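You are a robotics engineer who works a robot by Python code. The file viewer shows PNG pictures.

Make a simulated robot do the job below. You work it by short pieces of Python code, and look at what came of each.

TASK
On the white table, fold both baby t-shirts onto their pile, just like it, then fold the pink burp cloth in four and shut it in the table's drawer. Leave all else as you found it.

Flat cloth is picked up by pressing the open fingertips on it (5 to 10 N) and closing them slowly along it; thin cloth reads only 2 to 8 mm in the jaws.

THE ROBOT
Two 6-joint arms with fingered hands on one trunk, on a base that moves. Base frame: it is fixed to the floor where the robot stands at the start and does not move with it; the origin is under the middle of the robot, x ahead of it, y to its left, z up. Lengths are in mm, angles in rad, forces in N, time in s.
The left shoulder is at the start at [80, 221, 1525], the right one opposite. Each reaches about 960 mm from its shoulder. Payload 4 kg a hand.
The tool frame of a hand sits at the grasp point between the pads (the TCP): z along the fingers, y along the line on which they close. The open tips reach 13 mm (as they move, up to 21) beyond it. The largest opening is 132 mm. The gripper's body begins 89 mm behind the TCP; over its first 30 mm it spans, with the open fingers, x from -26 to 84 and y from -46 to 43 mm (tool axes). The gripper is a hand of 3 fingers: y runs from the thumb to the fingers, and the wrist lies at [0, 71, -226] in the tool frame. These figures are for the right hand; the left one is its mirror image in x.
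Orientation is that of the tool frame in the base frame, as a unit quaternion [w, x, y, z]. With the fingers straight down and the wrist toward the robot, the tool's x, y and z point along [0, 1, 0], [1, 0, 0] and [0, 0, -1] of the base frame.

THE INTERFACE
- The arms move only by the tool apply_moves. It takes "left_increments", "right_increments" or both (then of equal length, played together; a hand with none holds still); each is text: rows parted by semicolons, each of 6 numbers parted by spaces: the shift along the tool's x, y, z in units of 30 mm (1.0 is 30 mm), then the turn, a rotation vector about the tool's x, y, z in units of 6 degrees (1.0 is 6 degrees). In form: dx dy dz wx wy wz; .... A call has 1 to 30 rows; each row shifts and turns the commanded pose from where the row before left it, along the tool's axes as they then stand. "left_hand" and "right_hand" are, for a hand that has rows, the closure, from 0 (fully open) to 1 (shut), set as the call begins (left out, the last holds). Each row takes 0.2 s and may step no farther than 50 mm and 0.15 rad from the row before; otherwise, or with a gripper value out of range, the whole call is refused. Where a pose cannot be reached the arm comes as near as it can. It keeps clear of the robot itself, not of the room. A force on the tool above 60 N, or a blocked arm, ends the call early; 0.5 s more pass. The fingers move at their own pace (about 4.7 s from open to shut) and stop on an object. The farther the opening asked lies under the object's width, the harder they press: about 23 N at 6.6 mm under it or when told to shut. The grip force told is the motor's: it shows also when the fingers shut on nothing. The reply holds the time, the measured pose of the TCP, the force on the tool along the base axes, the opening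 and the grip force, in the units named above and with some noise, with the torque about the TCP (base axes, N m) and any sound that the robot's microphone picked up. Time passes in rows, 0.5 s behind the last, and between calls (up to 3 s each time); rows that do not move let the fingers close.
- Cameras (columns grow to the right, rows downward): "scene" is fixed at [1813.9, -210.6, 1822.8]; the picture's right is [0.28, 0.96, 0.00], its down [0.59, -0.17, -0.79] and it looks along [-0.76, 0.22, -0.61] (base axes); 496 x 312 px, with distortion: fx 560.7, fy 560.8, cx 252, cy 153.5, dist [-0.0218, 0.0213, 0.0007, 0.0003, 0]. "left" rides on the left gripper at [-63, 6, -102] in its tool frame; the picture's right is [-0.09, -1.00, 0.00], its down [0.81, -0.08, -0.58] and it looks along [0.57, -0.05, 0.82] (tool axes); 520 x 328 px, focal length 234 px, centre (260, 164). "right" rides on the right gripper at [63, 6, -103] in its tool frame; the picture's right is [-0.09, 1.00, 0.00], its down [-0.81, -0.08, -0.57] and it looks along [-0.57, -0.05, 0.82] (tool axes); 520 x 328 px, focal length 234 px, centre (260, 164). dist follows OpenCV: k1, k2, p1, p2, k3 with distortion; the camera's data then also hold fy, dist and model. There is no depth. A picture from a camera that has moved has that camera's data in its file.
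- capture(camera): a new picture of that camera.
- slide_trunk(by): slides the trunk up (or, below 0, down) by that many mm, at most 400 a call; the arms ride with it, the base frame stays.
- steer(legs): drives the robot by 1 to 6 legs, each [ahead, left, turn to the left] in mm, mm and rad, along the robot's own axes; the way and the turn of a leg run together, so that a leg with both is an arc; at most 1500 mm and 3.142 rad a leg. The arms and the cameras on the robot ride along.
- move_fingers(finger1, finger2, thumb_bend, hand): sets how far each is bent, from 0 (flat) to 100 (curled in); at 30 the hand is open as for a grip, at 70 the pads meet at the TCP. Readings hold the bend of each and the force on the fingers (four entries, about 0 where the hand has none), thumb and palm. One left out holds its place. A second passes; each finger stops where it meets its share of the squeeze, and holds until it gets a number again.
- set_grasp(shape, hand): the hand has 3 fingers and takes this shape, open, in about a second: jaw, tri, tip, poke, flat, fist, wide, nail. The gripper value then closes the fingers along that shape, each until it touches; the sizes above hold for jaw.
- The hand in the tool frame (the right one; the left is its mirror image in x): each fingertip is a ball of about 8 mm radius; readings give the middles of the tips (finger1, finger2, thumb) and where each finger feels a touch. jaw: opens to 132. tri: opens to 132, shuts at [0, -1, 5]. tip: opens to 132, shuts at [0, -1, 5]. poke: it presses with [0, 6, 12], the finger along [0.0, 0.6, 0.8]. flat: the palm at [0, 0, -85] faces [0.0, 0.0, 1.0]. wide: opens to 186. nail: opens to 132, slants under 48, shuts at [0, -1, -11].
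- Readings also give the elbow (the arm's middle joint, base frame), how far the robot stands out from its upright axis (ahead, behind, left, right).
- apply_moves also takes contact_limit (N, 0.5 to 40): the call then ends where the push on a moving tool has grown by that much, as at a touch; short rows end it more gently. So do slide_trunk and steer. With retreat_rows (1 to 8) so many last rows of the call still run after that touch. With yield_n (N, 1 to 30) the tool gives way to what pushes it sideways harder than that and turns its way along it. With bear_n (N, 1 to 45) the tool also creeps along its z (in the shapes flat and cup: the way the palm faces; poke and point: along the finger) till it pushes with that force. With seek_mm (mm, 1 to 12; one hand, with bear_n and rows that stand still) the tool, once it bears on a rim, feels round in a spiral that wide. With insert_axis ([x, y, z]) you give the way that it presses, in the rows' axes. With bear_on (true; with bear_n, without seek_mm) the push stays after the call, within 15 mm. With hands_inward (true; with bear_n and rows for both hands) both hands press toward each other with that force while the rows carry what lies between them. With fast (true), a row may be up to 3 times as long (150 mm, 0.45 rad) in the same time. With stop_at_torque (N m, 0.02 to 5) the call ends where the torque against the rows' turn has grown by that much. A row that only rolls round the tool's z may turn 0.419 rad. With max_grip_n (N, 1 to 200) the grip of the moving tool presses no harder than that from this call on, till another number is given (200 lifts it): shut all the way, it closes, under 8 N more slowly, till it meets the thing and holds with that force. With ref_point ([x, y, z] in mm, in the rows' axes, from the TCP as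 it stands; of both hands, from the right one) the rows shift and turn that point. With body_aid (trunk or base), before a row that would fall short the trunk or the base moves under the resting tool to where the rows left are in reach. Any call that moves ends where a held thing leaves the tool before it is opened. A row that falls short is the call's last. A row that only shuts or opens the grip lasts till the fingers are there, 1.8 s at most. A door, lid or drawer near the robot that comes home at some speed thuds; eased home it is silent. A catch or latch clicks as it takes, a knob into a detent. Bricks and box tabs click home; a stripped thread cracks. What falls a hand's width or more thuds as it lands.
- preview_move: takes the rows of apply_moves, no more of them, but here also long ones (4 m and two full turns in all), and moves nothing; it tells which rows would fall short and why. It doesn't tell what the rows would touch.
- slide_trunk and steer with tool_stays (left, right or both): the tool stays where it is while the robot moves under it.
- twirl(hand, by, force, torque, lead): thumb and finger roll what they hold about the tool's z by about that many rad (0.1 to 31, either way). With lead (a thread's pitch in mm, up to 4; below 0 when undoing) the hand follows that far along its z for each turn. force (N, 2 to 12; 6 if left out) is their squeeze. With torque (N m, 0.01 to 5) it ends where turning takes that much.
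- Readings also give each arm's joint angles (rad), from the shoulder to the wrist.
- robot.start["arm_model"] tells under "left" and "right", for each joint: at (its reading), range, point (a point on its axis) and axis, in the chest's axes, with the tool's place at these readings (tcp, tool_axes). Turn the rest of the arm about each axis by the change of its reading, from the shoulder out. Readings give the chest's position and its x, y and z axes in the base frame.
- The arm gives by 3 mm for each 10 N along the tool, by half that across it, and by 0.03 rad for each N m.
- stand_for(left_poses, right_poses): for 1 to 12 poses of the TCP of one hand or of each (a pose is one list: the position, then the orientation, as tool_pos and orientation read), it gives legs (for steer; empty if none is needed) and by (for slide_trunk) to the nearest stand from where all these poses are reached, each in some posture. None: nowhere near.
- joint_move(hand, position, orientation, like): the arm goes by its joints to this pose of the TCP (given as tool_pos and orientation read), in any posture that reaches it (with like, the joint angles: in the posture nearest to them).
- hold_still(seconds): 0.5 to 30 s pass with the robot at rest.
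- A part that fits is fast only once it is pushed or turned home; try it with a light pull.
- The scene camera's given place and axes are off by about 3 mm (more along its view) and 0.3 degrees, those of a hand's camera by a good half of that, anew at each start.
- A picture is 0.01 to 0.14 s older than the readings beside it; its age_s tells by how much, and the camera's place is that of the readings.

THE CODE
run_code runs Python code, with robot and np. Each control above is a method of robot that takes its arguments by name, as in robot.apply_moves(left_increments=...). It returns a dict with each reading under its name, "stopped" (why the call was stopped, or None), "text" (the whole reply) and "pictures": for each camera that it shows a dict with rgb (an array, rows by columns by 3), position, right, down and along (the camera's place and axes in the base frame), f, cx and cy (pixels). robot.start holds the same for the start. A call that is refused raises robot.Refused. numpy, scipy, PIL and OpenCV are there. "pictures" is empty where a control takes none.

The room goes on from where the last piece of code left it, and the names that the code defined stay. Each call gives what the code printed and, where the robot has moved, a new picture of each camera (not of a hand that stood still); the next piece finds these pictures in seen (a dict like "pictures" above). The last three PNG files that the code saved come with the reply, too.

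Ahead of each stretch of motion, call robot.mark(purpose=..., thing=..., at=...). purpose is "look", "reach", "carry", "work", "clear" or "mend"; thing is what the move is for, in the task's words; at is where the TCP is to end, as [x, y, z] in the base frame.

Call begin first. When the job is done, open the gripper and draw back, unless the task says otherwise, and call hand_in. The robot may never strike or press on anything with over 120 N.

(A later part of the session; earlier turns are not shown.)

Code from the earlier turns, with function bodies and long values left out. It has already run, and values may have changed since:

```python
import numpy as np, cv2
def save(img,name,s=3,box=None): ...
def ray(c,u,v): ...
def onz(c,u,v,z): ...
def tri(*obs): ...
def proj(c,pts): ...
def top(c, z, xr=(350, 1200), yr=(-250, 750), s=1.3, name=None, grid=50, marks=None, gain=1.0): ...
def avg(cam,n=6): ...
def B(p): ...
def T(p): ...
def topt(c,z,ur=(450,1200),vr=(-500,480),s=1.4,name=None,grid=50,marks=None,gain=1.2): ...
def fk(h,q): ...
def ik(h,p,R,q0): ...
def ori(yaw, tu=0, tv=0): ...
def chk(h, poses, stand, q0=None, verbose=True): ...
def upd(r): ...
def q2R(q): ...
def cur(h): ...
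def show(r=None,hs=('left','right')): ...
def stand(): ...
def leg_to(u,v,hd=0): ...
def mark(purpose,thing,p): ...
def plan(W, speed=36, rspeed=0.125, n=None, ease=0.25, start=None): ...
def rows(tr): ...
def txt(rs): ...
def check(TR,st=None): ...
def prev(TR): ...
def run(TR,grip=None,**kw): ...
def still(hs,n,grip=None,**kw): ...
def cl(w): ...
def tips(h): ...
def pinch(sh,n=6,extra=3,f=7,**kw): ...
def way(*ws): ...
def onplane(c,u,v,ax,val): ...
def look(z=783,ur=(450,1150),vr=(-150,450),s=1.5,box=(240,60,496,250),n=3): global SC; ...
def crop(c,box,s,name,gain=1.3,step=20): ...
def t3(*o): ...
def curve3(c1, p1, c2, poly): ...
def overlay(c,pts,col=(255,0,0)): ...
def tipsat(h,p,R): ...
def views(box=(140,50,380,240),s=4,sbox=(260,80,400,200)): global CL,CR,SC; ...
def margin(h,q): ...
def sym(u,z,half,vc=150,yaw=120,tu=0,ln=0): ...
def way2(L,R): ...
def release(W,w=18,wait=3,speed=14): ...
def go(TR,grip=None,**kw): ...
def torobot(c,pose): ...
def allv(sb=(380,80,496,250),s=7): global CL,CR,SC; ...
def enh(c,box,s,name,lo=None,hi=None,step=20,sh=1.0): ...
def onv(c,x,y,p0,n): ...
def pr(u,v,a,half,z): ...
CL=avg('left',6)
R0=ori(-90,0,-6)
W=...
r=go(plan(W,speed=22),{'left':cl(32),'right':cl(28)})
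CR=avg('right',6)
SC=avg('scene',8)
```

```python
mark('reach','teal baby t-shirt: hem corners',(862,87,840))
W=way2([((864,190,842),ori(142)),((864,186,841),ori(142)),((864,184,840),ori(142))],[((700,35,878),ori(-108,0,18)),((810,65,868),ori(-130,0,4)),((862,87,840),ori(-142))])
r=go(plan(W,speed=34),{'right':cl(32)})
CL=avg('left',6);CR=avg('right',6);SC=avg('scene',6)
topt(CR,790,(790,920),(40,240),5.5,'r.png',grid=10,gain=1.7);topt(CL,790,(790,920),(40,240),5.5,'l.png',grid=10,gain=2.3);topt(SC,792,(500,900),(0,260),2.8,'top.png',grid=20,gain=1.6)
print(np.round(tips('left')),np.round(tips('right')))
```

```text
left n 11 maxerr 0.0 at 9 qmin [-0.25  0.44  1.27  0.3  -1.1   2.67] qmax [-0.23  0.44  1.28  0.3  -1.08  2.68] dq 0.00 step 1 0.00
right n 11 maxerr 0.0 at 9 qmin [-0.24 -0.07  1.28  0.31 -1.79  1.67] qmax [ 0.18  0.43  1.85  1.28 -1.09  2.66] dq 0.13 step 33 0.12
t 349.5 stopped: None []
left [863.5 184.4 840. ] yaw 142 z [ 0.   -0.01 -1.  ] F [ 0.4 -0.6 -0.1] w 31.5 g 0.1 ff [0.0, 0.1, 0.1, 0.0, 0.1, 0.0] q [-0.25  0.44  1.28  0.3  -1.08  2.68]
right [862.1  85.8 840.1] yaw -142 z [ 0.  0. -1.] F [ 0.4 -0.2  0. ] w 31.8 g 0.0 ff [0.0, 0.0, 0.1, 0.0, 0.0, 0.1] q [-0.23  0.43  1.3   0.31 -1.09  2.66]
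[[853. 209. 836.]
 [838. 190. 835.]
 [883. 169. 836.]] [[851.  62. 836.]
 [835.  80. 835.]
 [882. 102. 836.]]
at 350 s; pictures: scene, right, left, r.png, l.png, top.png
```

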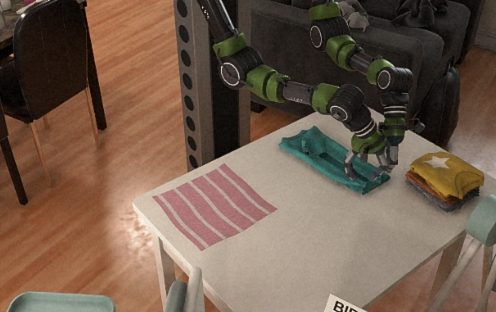

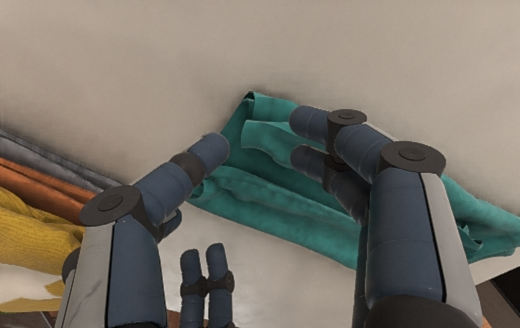

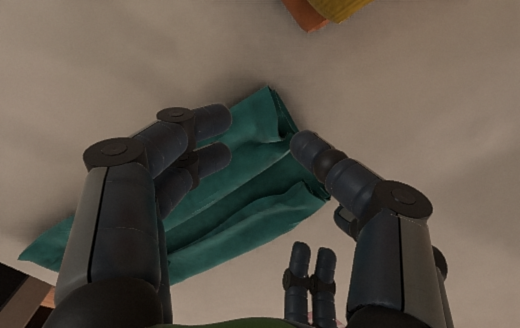

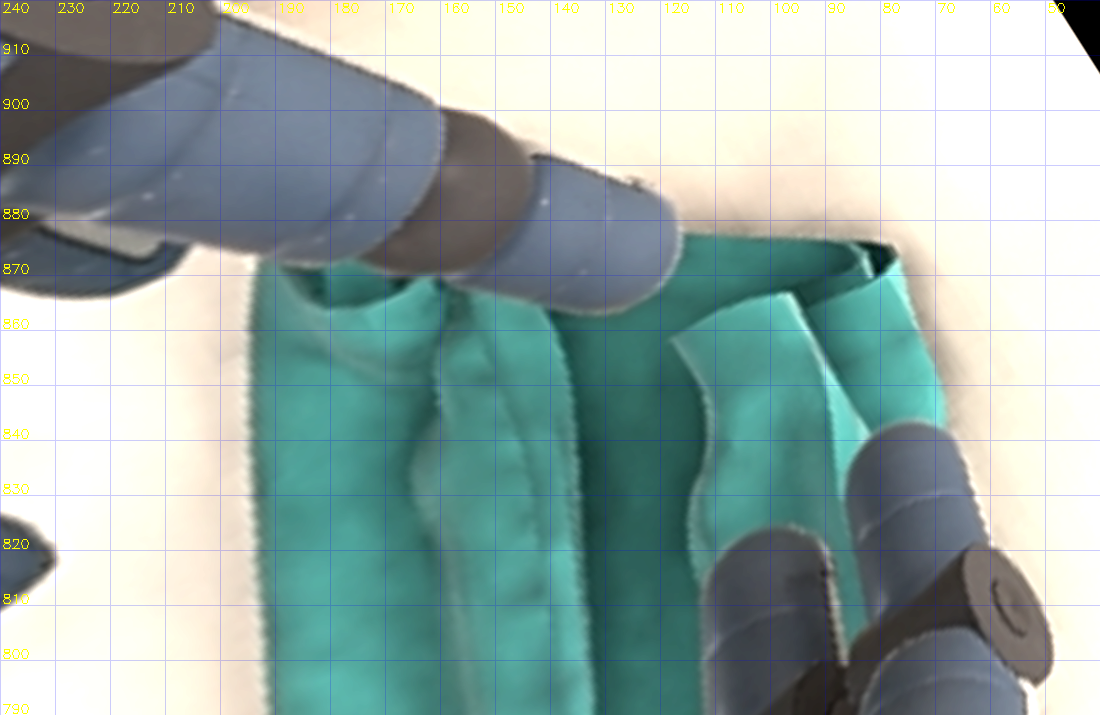

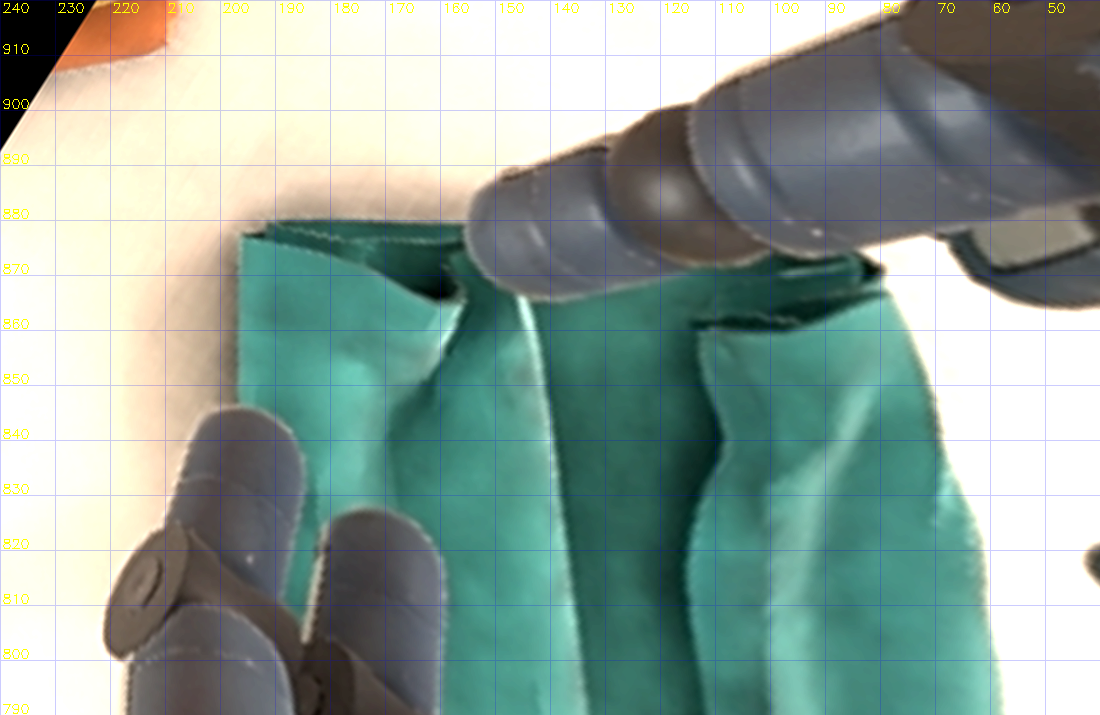

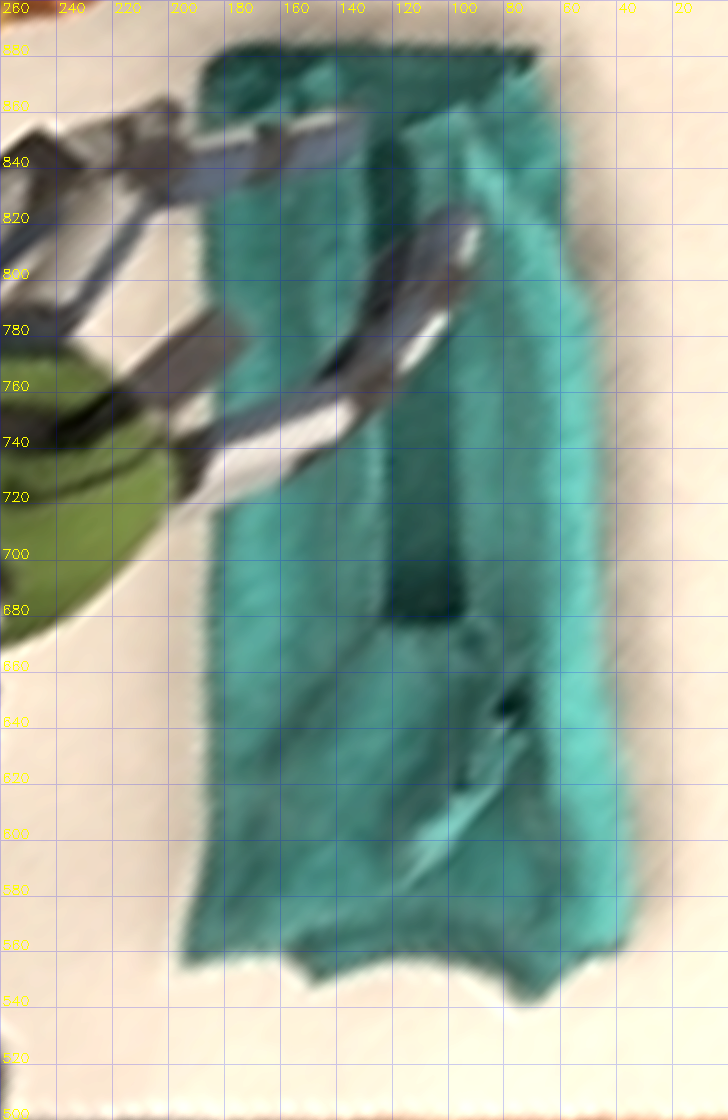

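```python
r=go(plan(way2([((871,181,801),ori(142,-4))],[((871,90,801),ori(-142,-4))]),speed=16))
if r is not None:
    still(['left','right'],4,bear_n=8)
    pinch({'left':(-6,5,0),'right':(-6,-5,0)},n=7,f=8)
    P=[(850,836,135,142,2),(800,890,132,140,10),(720,917,127,137,16),(642,889,122,133,20),(592,848,120,130,22),(576,827,119,129,22)]
    W=way2([((u,v+50,z),ori(y,t)) for u,z,v,y,t in P],[((u,v-50,z),ori(-y,t)) for u,z,v,y,t in P])
    TRH=plan(W,speed=22);check(TRH);prev(TRH)
CL=avg('left',3);CR=avg('right',3)
crop(CR,(140,40,400,260),4.4,'r.png',1.8);crop(CL,(120,40,380,260),4.4,'l.png',2.4)
```

```text
left n 4 maxerr 0.0 at 3 qmin [-0.25  0.44  1.04  0.3  -1.08  2.64] qmax [-0.24  0.52  1.28  0.33 -1.    2.68] dq 0.08 step 12 0.02
right n 4 maxerr 0.0 at 3 qmin [-0.23  0.43  1.04  0.31 -1.09  2.62] qmax [-0.23  0.52  1.29  0.34 -1.01  2.66] dq 0.08 step 12 0.02
t 350.8 stopped: None []
left [870.5 180.9 801.2] yaw 142 z [-0.07  0.   -1.  ] F [-0.6 -0.7  0.1] w 31.5 g 0.1 ff [0.0, 0.0, 0.0, 0.1, 0.0, 0.1] q [-0.25  0.53  1.04  0.32 -1.    2.65]
right [870.4  89.8 801.4] yaw -142 z [-0.07 -0.   -1.  ] F [ 0.5 -0.   0.5] w 31.8 g 0.1 ff [0.1, 0.0, 0.0, 0.0, 0.1, 0.0] q [-0.23  0.52  1.06  0.34 -1.02  2.62]
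t 352.1 stopped: None []
left [871.3 179.7 795.8] yaw 142 z [-0.06  0.   -1.  ] F [-0.8 -0.6  9.5] w 32.5 g 0.1 ff [0.0, 0.1, 0.0, 0.0, 6.4, 0.1] q [-0.25  0.53  1.01  0.33 -0.97  2.63]
right [870.1  89.9 796.1] yaw -142 z [-0.07 -0.   -1.  ] F [ 0.1 -0.9  6.9] w 32.5 g 0.1 ff [0.1, 0.1, 0.0, 0.0, 1.4, 0.0] q [-0.23  0.53  1.03  0.34 -1.    2.61]
t 354.6 stopped: None []
left [864.3 185.3 796.1] yaw 142 z [-0.07  0.   -1.  ] F [-1.2 -0.4  6.7] w 0.0 g 23.0 ff [3.6, 0.1, 0.1, 0.0, 0.0, 0.1] q [-0.24  0.51  1.06  0.33 -1.    2.64]
right [864.3  85.2 794.2] yaw -142 z [-0.07 -0.01 -1.  ] F [-0.2 -0.   5.6] w 0.0 g 23.1 ff [0.0, 0.0, 0.0, 0.1, 0.0, 0.1] q [-0.22  0.5   1.06  0.34 -1.01  2.61]
left n 22 maxerr 0.0 at 14 qmin [-0.69 -0.45  1.07 -0.06 -1.15  2.64] qmax [-0.24  0.49  2.19  0.33 -0.7   2.86] dq 0.12 step 22 0.04
right n 22 maxerr 0.0 at 18 qmin [-0.52 -0.52  1.06  0.17 -1.17  2.58] qmax [-0.23  0.5   2.23  0.34 -0.68  2.66] dq 0.12 step 22 0.04
every row is in reach
left fingertips at the last pose, as now bent (base frame): [[471.0, 391.0, 822.0], [458.0, 371.0, 817.0], [474.0, 375.0, 823.0]]
right fingertips at the last pose, as now bent (base frame): [[517.0, 282.0, 824.0], [491.0, 277.0, 816.0], [505.0, 285.0, 823.0]]
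at 355 s; pictures: scene, right, left, r.png, l.png
```

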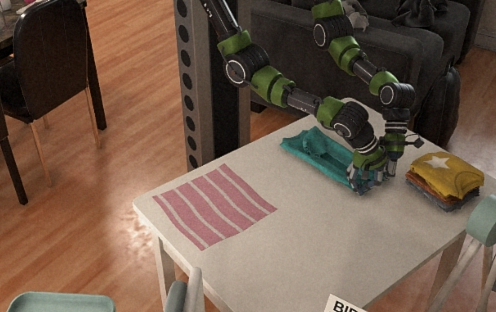

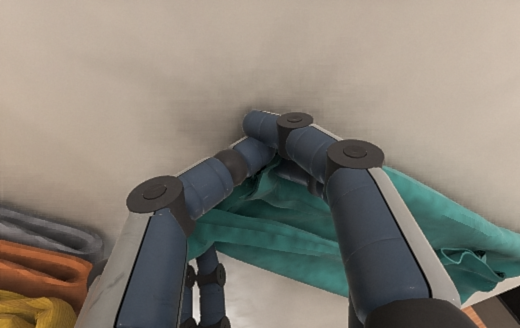

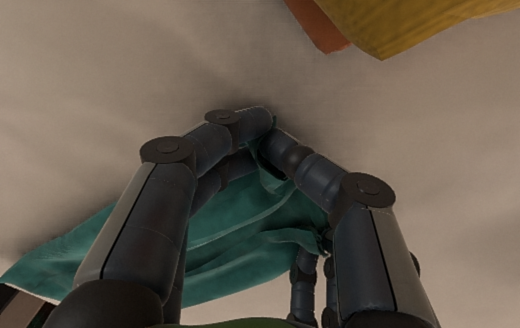

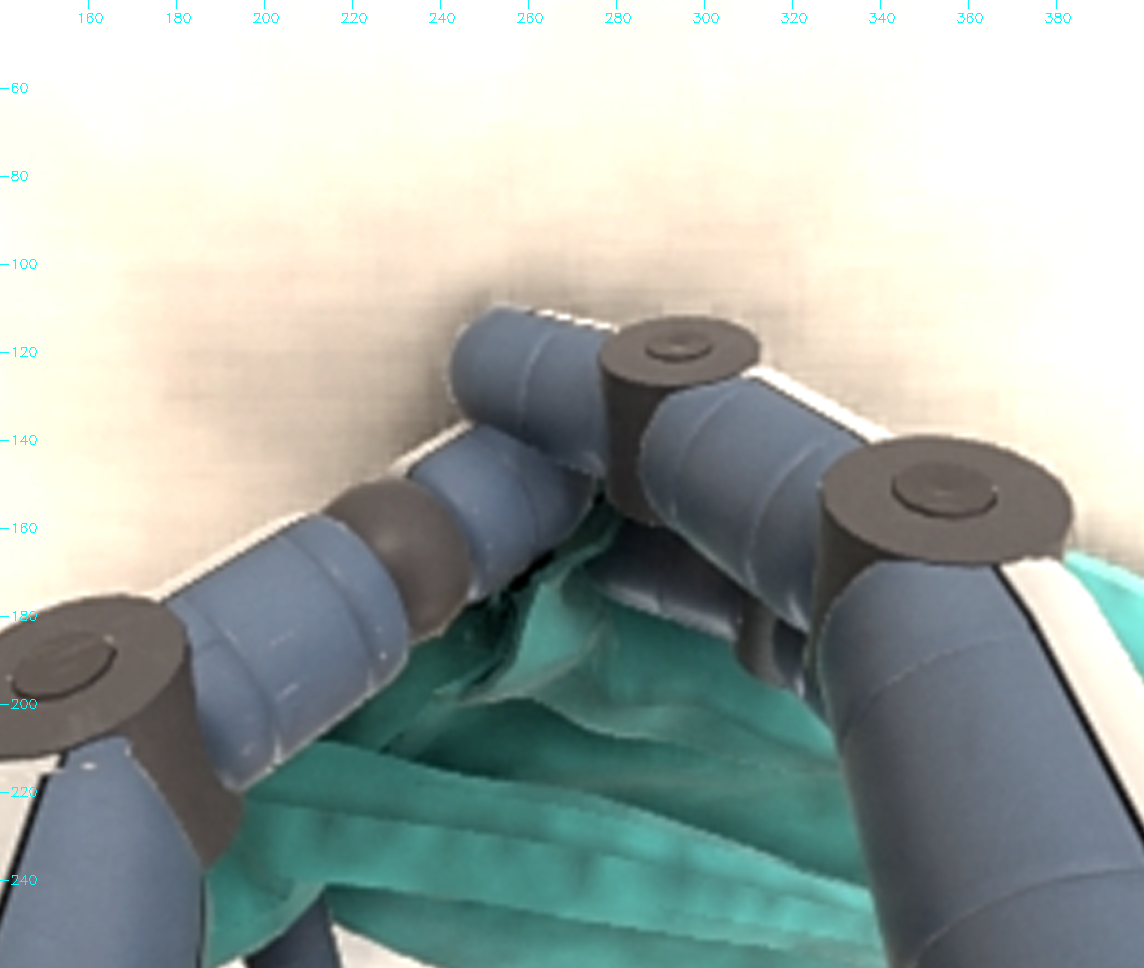

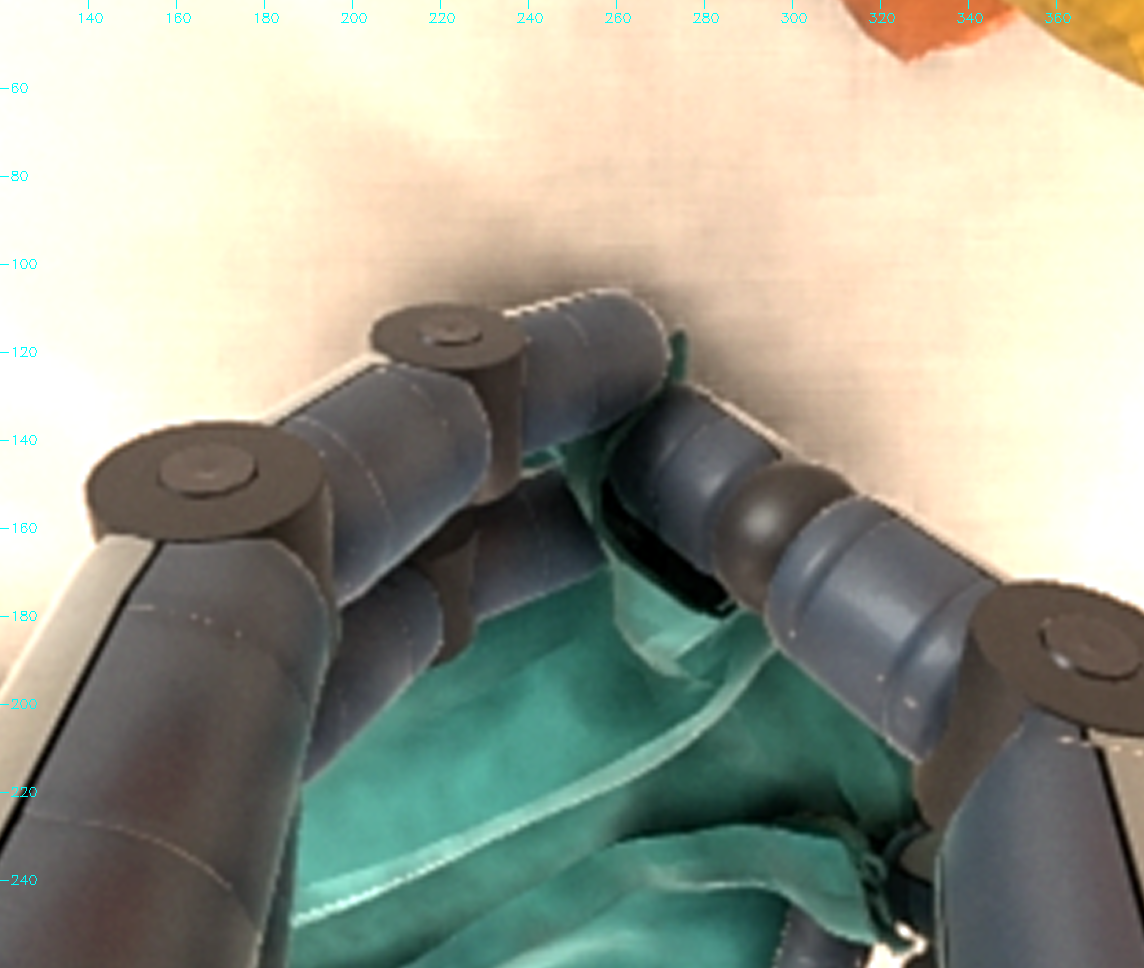

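```python
mark('work','teal baby t-shirt: fold it in half',(576,69,827))
run({h:t[:12] for h,t in TRH.items()})
allv((260,100,410,210),8)
```

```text
t 357.6 stopped: None []
left [734.1 179.6 913. ] yaw 136 z [ 0.25 -0.   -0.97] F [1.5 0.  0. ] w 0.0 g 23.0 ff [0.0, 0.0, 0.0, 0.0, 0.0, 0.0] q [-0.37  0.02  2.01  0.19 -1.15  2.7 ]
right [733.5  77.8 912.9] yaw -137 z [ 0.26 -0.   -0.97] F [0.1 0.3 0.2] w 0.0 g 23.3 ff [0.1, 0.0, 0.0, 0.0, 0.0, 0.0] q [-0.31 -0.01  2.04  0.23 -1.15  2.66]
at 358 s; pictures: scene, right, left, l.png, r.png, s.png
```

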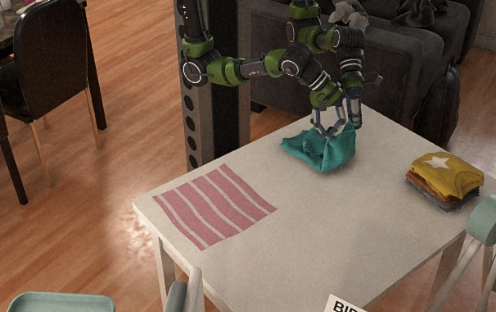

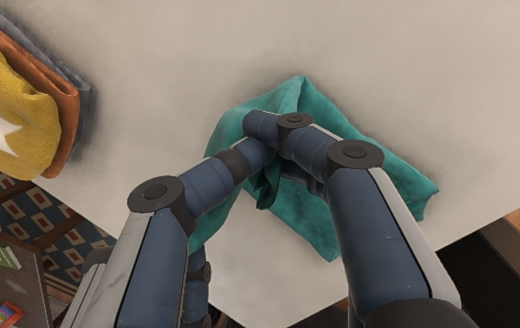

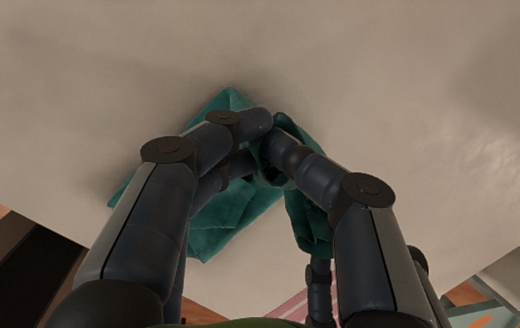

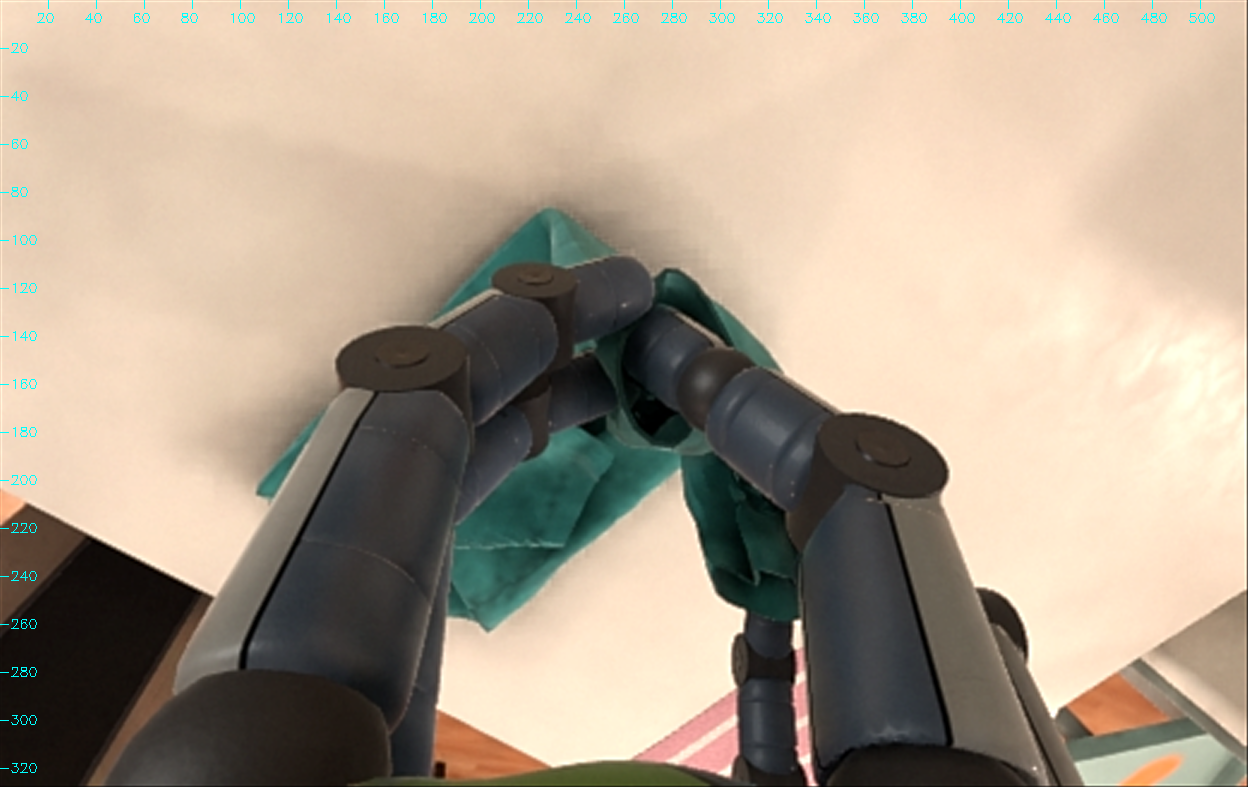

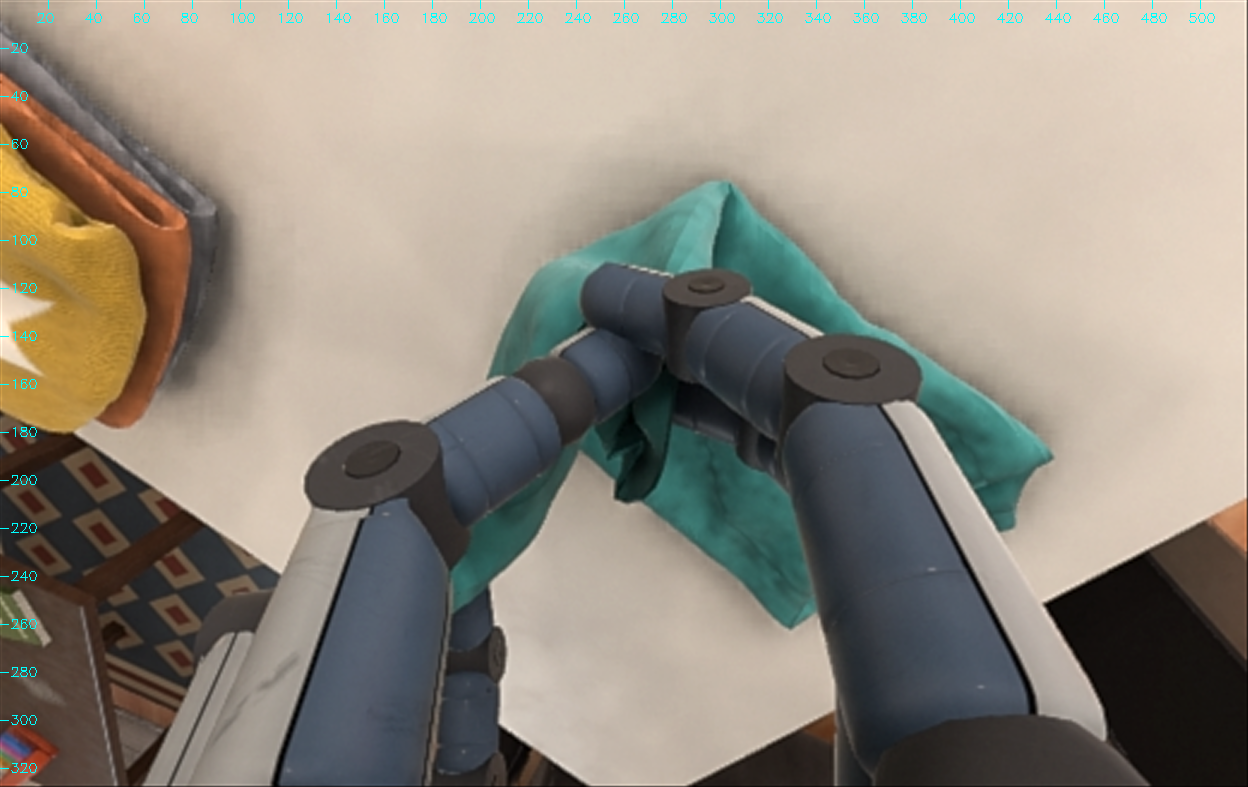

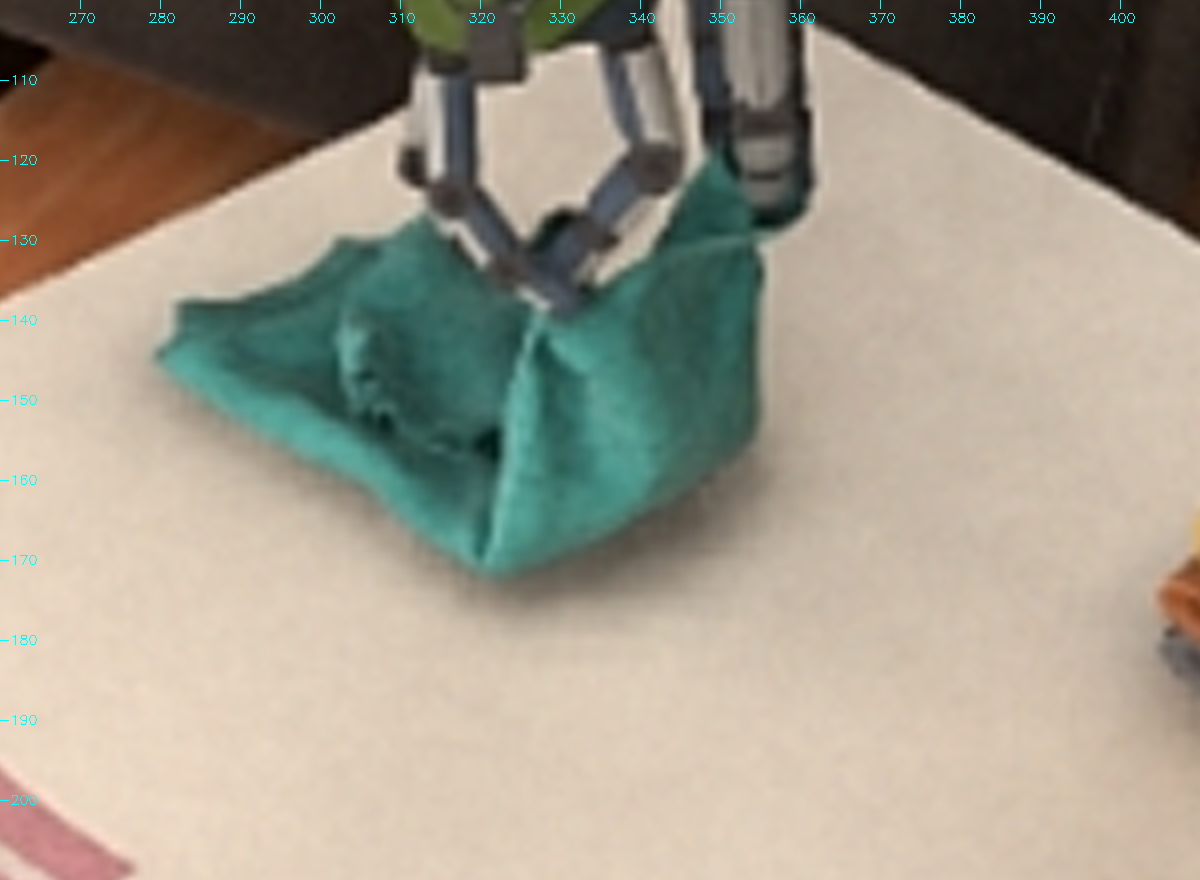

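```python
r=run({h:t[11:] for h,t in TRH.items()})
print(cur('left'),cur('right'))
allv((260,100,410,210),8)
```

```text
t 360.9 stopped: None []
left [575.2 171.1 825.4] yaw 127 z [ 0.37 -0.   -0.93] F [2.7 0.4 0.3] w 0.0 g 22.3 ff [0.0, 0.1, 0.0, 0.1, 0.0, 0.0] q [-0.67 -0.44  2.12 -0.02 -0.7   2.82]
right [574.5  70.  824.6] yaw -127 z [ 0.37  0.   -0.93] F [0.6 0.1 0.8] w 0.0 g 23.0 ff [0.0, 0.1, 0.0, 0.0, 0.0, 0.0] q [-0.51 -0.52  2.16  0.18 -0.68  2.57]
(array([575.16634832, 171.11902806, 825.4       ]), array([[-0.72326109, -0.5843703 ,  0.36797385],
       [-0.62977473,  0.77676607, -0.0042735 ],
       [-0.2833323 , -0.23483149, -0.92982632]])) (array([574.50872089,  69.97127709, 824.6       ]), array([[ 0.7207288 , -0.58330923,  0.37456687],
       [-0.63015267, -0.77646408,  0.00333855],
       [ 0.28889031, -0.2384405 , -0.92719389]]))
at 362 s; pictures: scene, right, left, l.png, r.png, s.png
```

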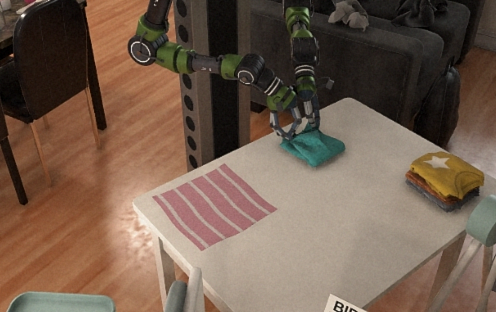

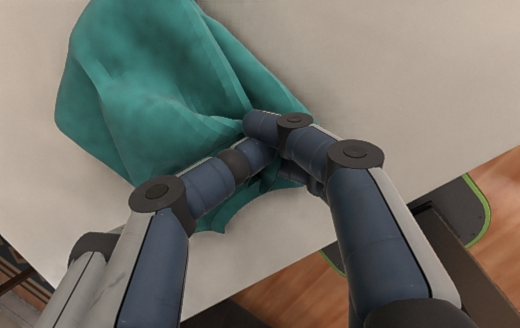

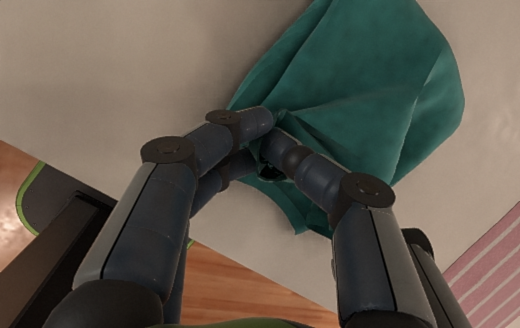

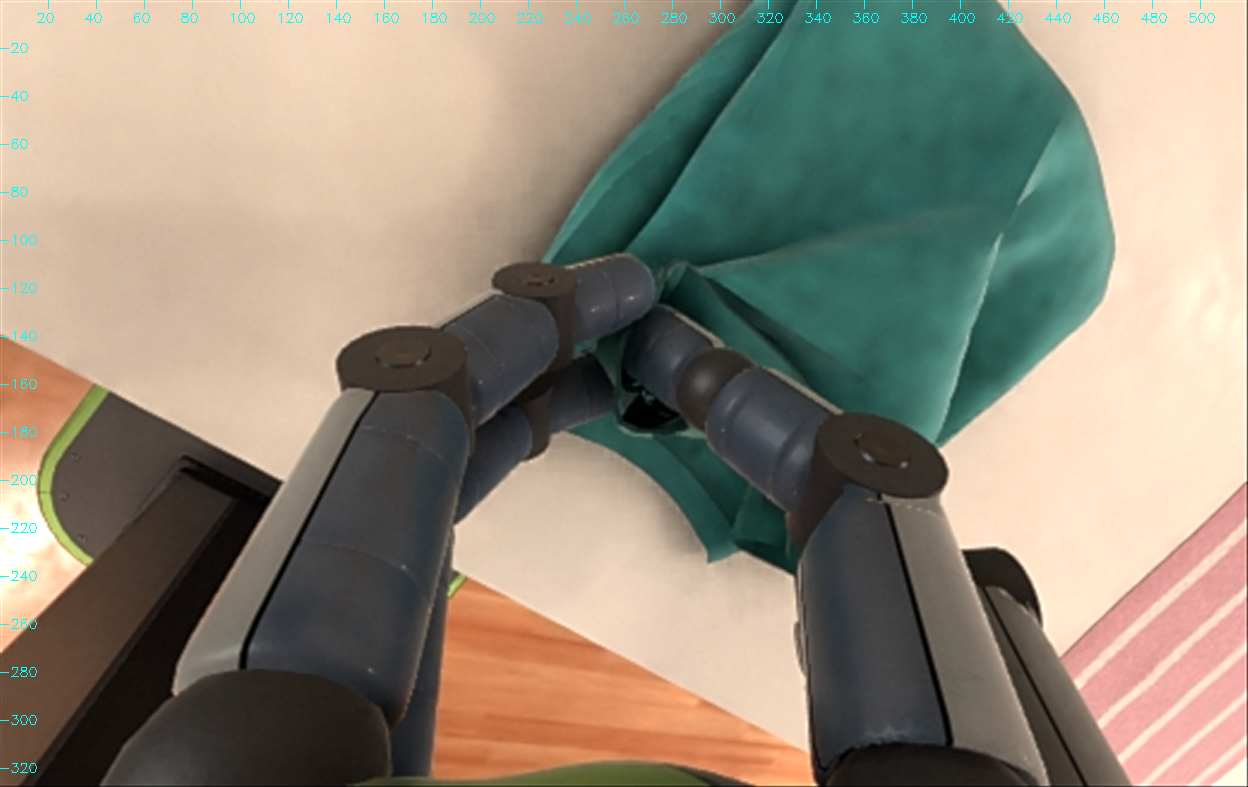

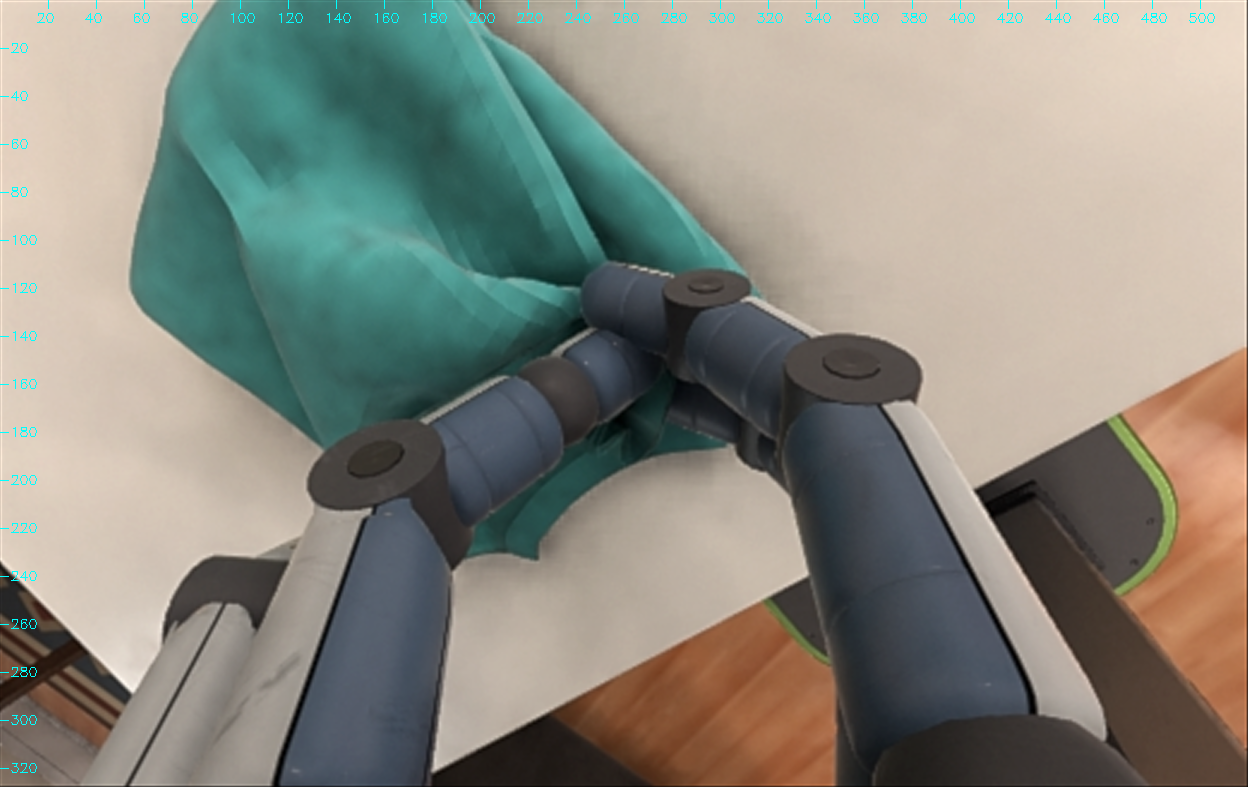

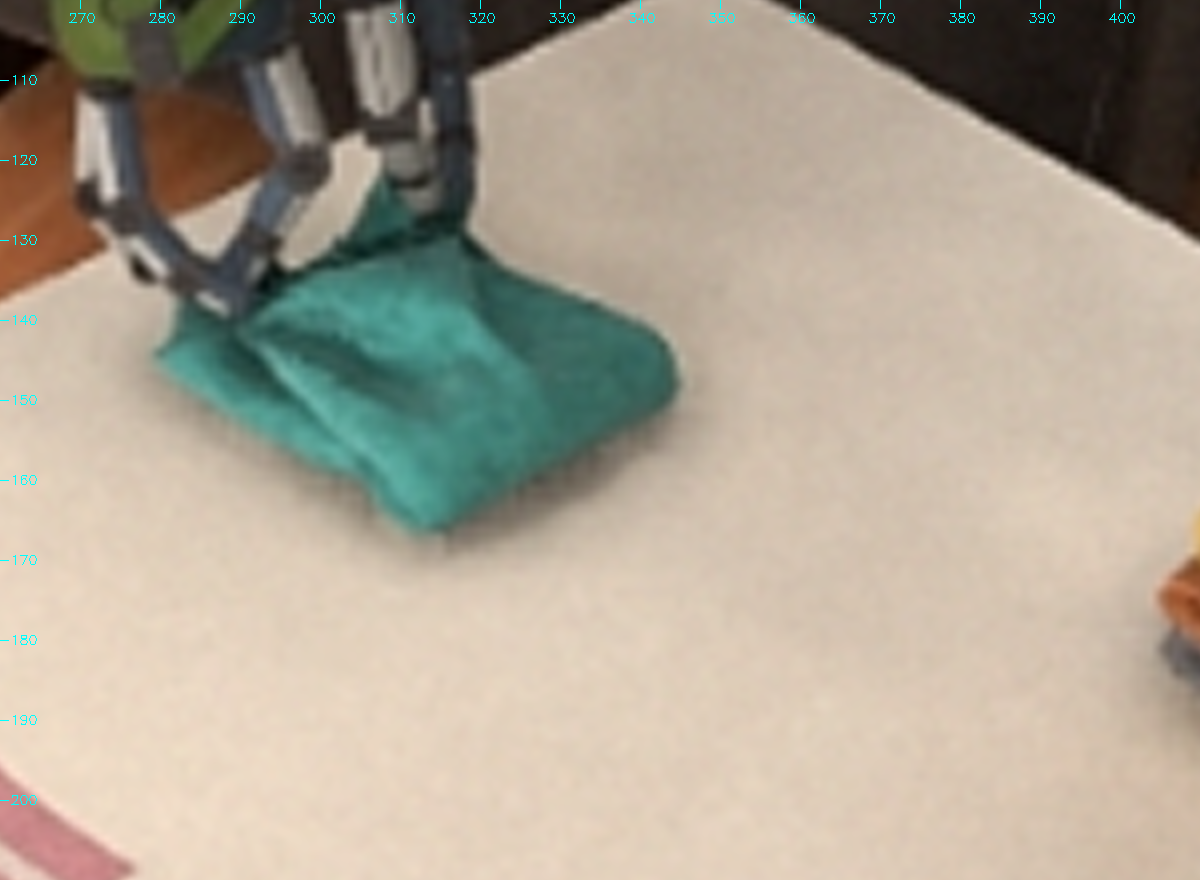

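```python
for z in (795,805,815):
    print(z,[np.round(onz(SC,*p,z)) for p in [(345,148),(314,166.5),(330,157)]])
    print('  L',[np.round(onz(CL,*p,z)) for p in [(464,103),(461,124),(444,48),(417,0),(295,234)]])
    print('  R',[np.round(onz(CR,*p,z)) for p in [(54,119),(60,131),(71,37),(91,0),(223,233)]])
topt(SC,805,(500,780),(0,260),4,'t.png')
```

```text
795 [array([583., 437., 795.]), array([641., 314., 795.]), array([612., 376., 795.])]
  L [array([633., 318., 795.]), array([629., 301., 795.]), array([619., 367., 795.]), array([602., 404., 795.]), array([466., 289., 795.])]
  R [array([569., 453., 795.]), array([559., 454., 795.]), array([610., 398., 795.]), array([621., 369., 795.]), array([444., 346., 795.])]
805 [array([595., 431., 805.]), array([652., 309., 805.]), array([623., 371., 805.])]
  L [array([621., 325., 805.]), array([617., 310., 805.]), array([607., 371., 805.]), array([591., 406., 805.]), array([465., 299., 805.])]
  R [array([566., 438., 805.]), array([556., 439., 805.]), array([604., 387., 805.]), array([614., 360., 805.]), array([449., 338., 805.])]
815 [array([607., 425., 815.]), array([663., 304., 815.]), array([635., 365., 815.])]
  L [array([608., 332., 815.]), array([604., 318., 815.]), array([596., 375., 815.]), array([581., 407., 815.]), array([464., 308., 815.])]
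  R [array([563., 424., 815.]), array([554., 424., 815.]), array([598., 376., 815.]), array([608., 352., 815.]), array([455., 331., 815.])]
at 362 s; pictures: t.png
```

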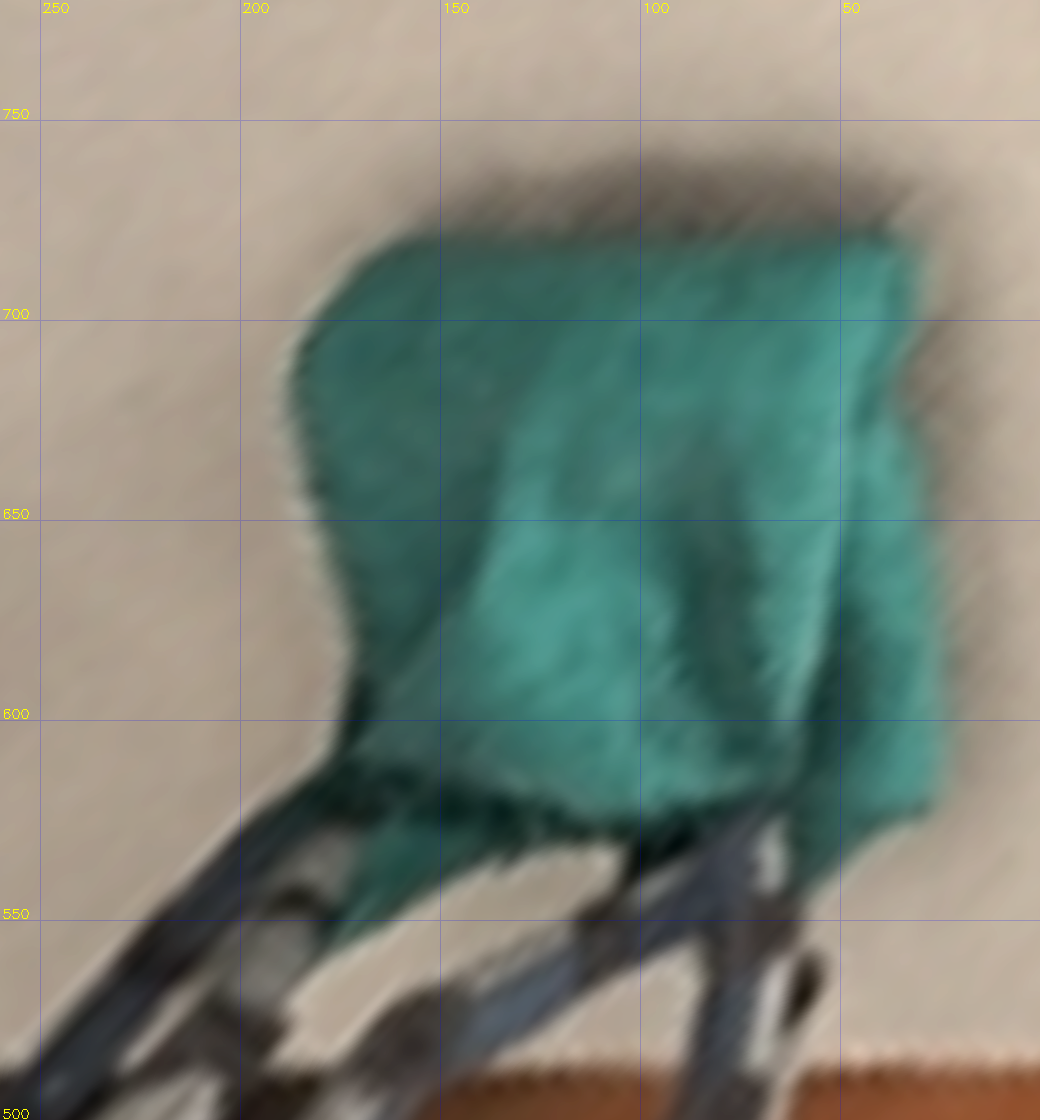

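```python
for z in (790,800,810):
    print(z,[np.round(T(onz(SC,*p,z))) for p in [(345,148),(314,166.5),(330,157)]])
    print('  L',[np.round(T(onz(CL,*p,z))) for p in [(464,103),(461,124),(444,48),(417,0),(295,234)]])
    print('  R',[np.round(T(onz(CR,*p,z))) for p in [(54,119),(60,131),(71,37),(91,0),(223,233)]])
topt(CL,800,(500,780),(0,260),4,'tl.png',gain=2.2);topt(CR,800,(500,780),(0,260),4,'tr.png',gain=1.6)
```

```text
790 [array([701., 186., 790.]), array([708.,  50., 790.]), array([705., 119., 790.])]
  L [array([711.,  46., 790.]), array([700.,  32., 790.]), array([717.,  98., 790.]), array([715., 141., 790.]), array([540.,  85., 790.])]
  R [array([703., 207., 790.]), array([694., 212., 790.]), array([721., 138., 790.]), array([720., 106., 790.]), array([541., 154., 790.])]
800 [array([710., 176., 800.]), array([716.,  41., 800.]), array([713., 109., 800.])]
  L [array([702.,  57., 800.]), array([692.,  44., 800.]), array([708., 106., 800.]), array([706., 146., 800.]), array([542.,  94., 800.])]
  R [array([695., 195., 800.]), array([686., 199., 800.]), array([711., 130., 800.]), array([711., 101., 800.]), array([543., 145., 800.])]
810 [array([719., 166., 810.]), array([725.,  32., 810.]), array([722.,  99., 810.])]
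  L [array([693.,  69., 810.]), array([684.,  56., 810.]), array([698., 114., 810.]), array([697., 151., 810.]), array([545., 102., 810.])]
  R [array([686., 182., 810.]), array([678., 186., 810.]), array([702., 123., 810.]), array([701.,  95., 810.]), array([546., 136., 810.])]
at 362 s; pictures: tl.png, tr.png
```

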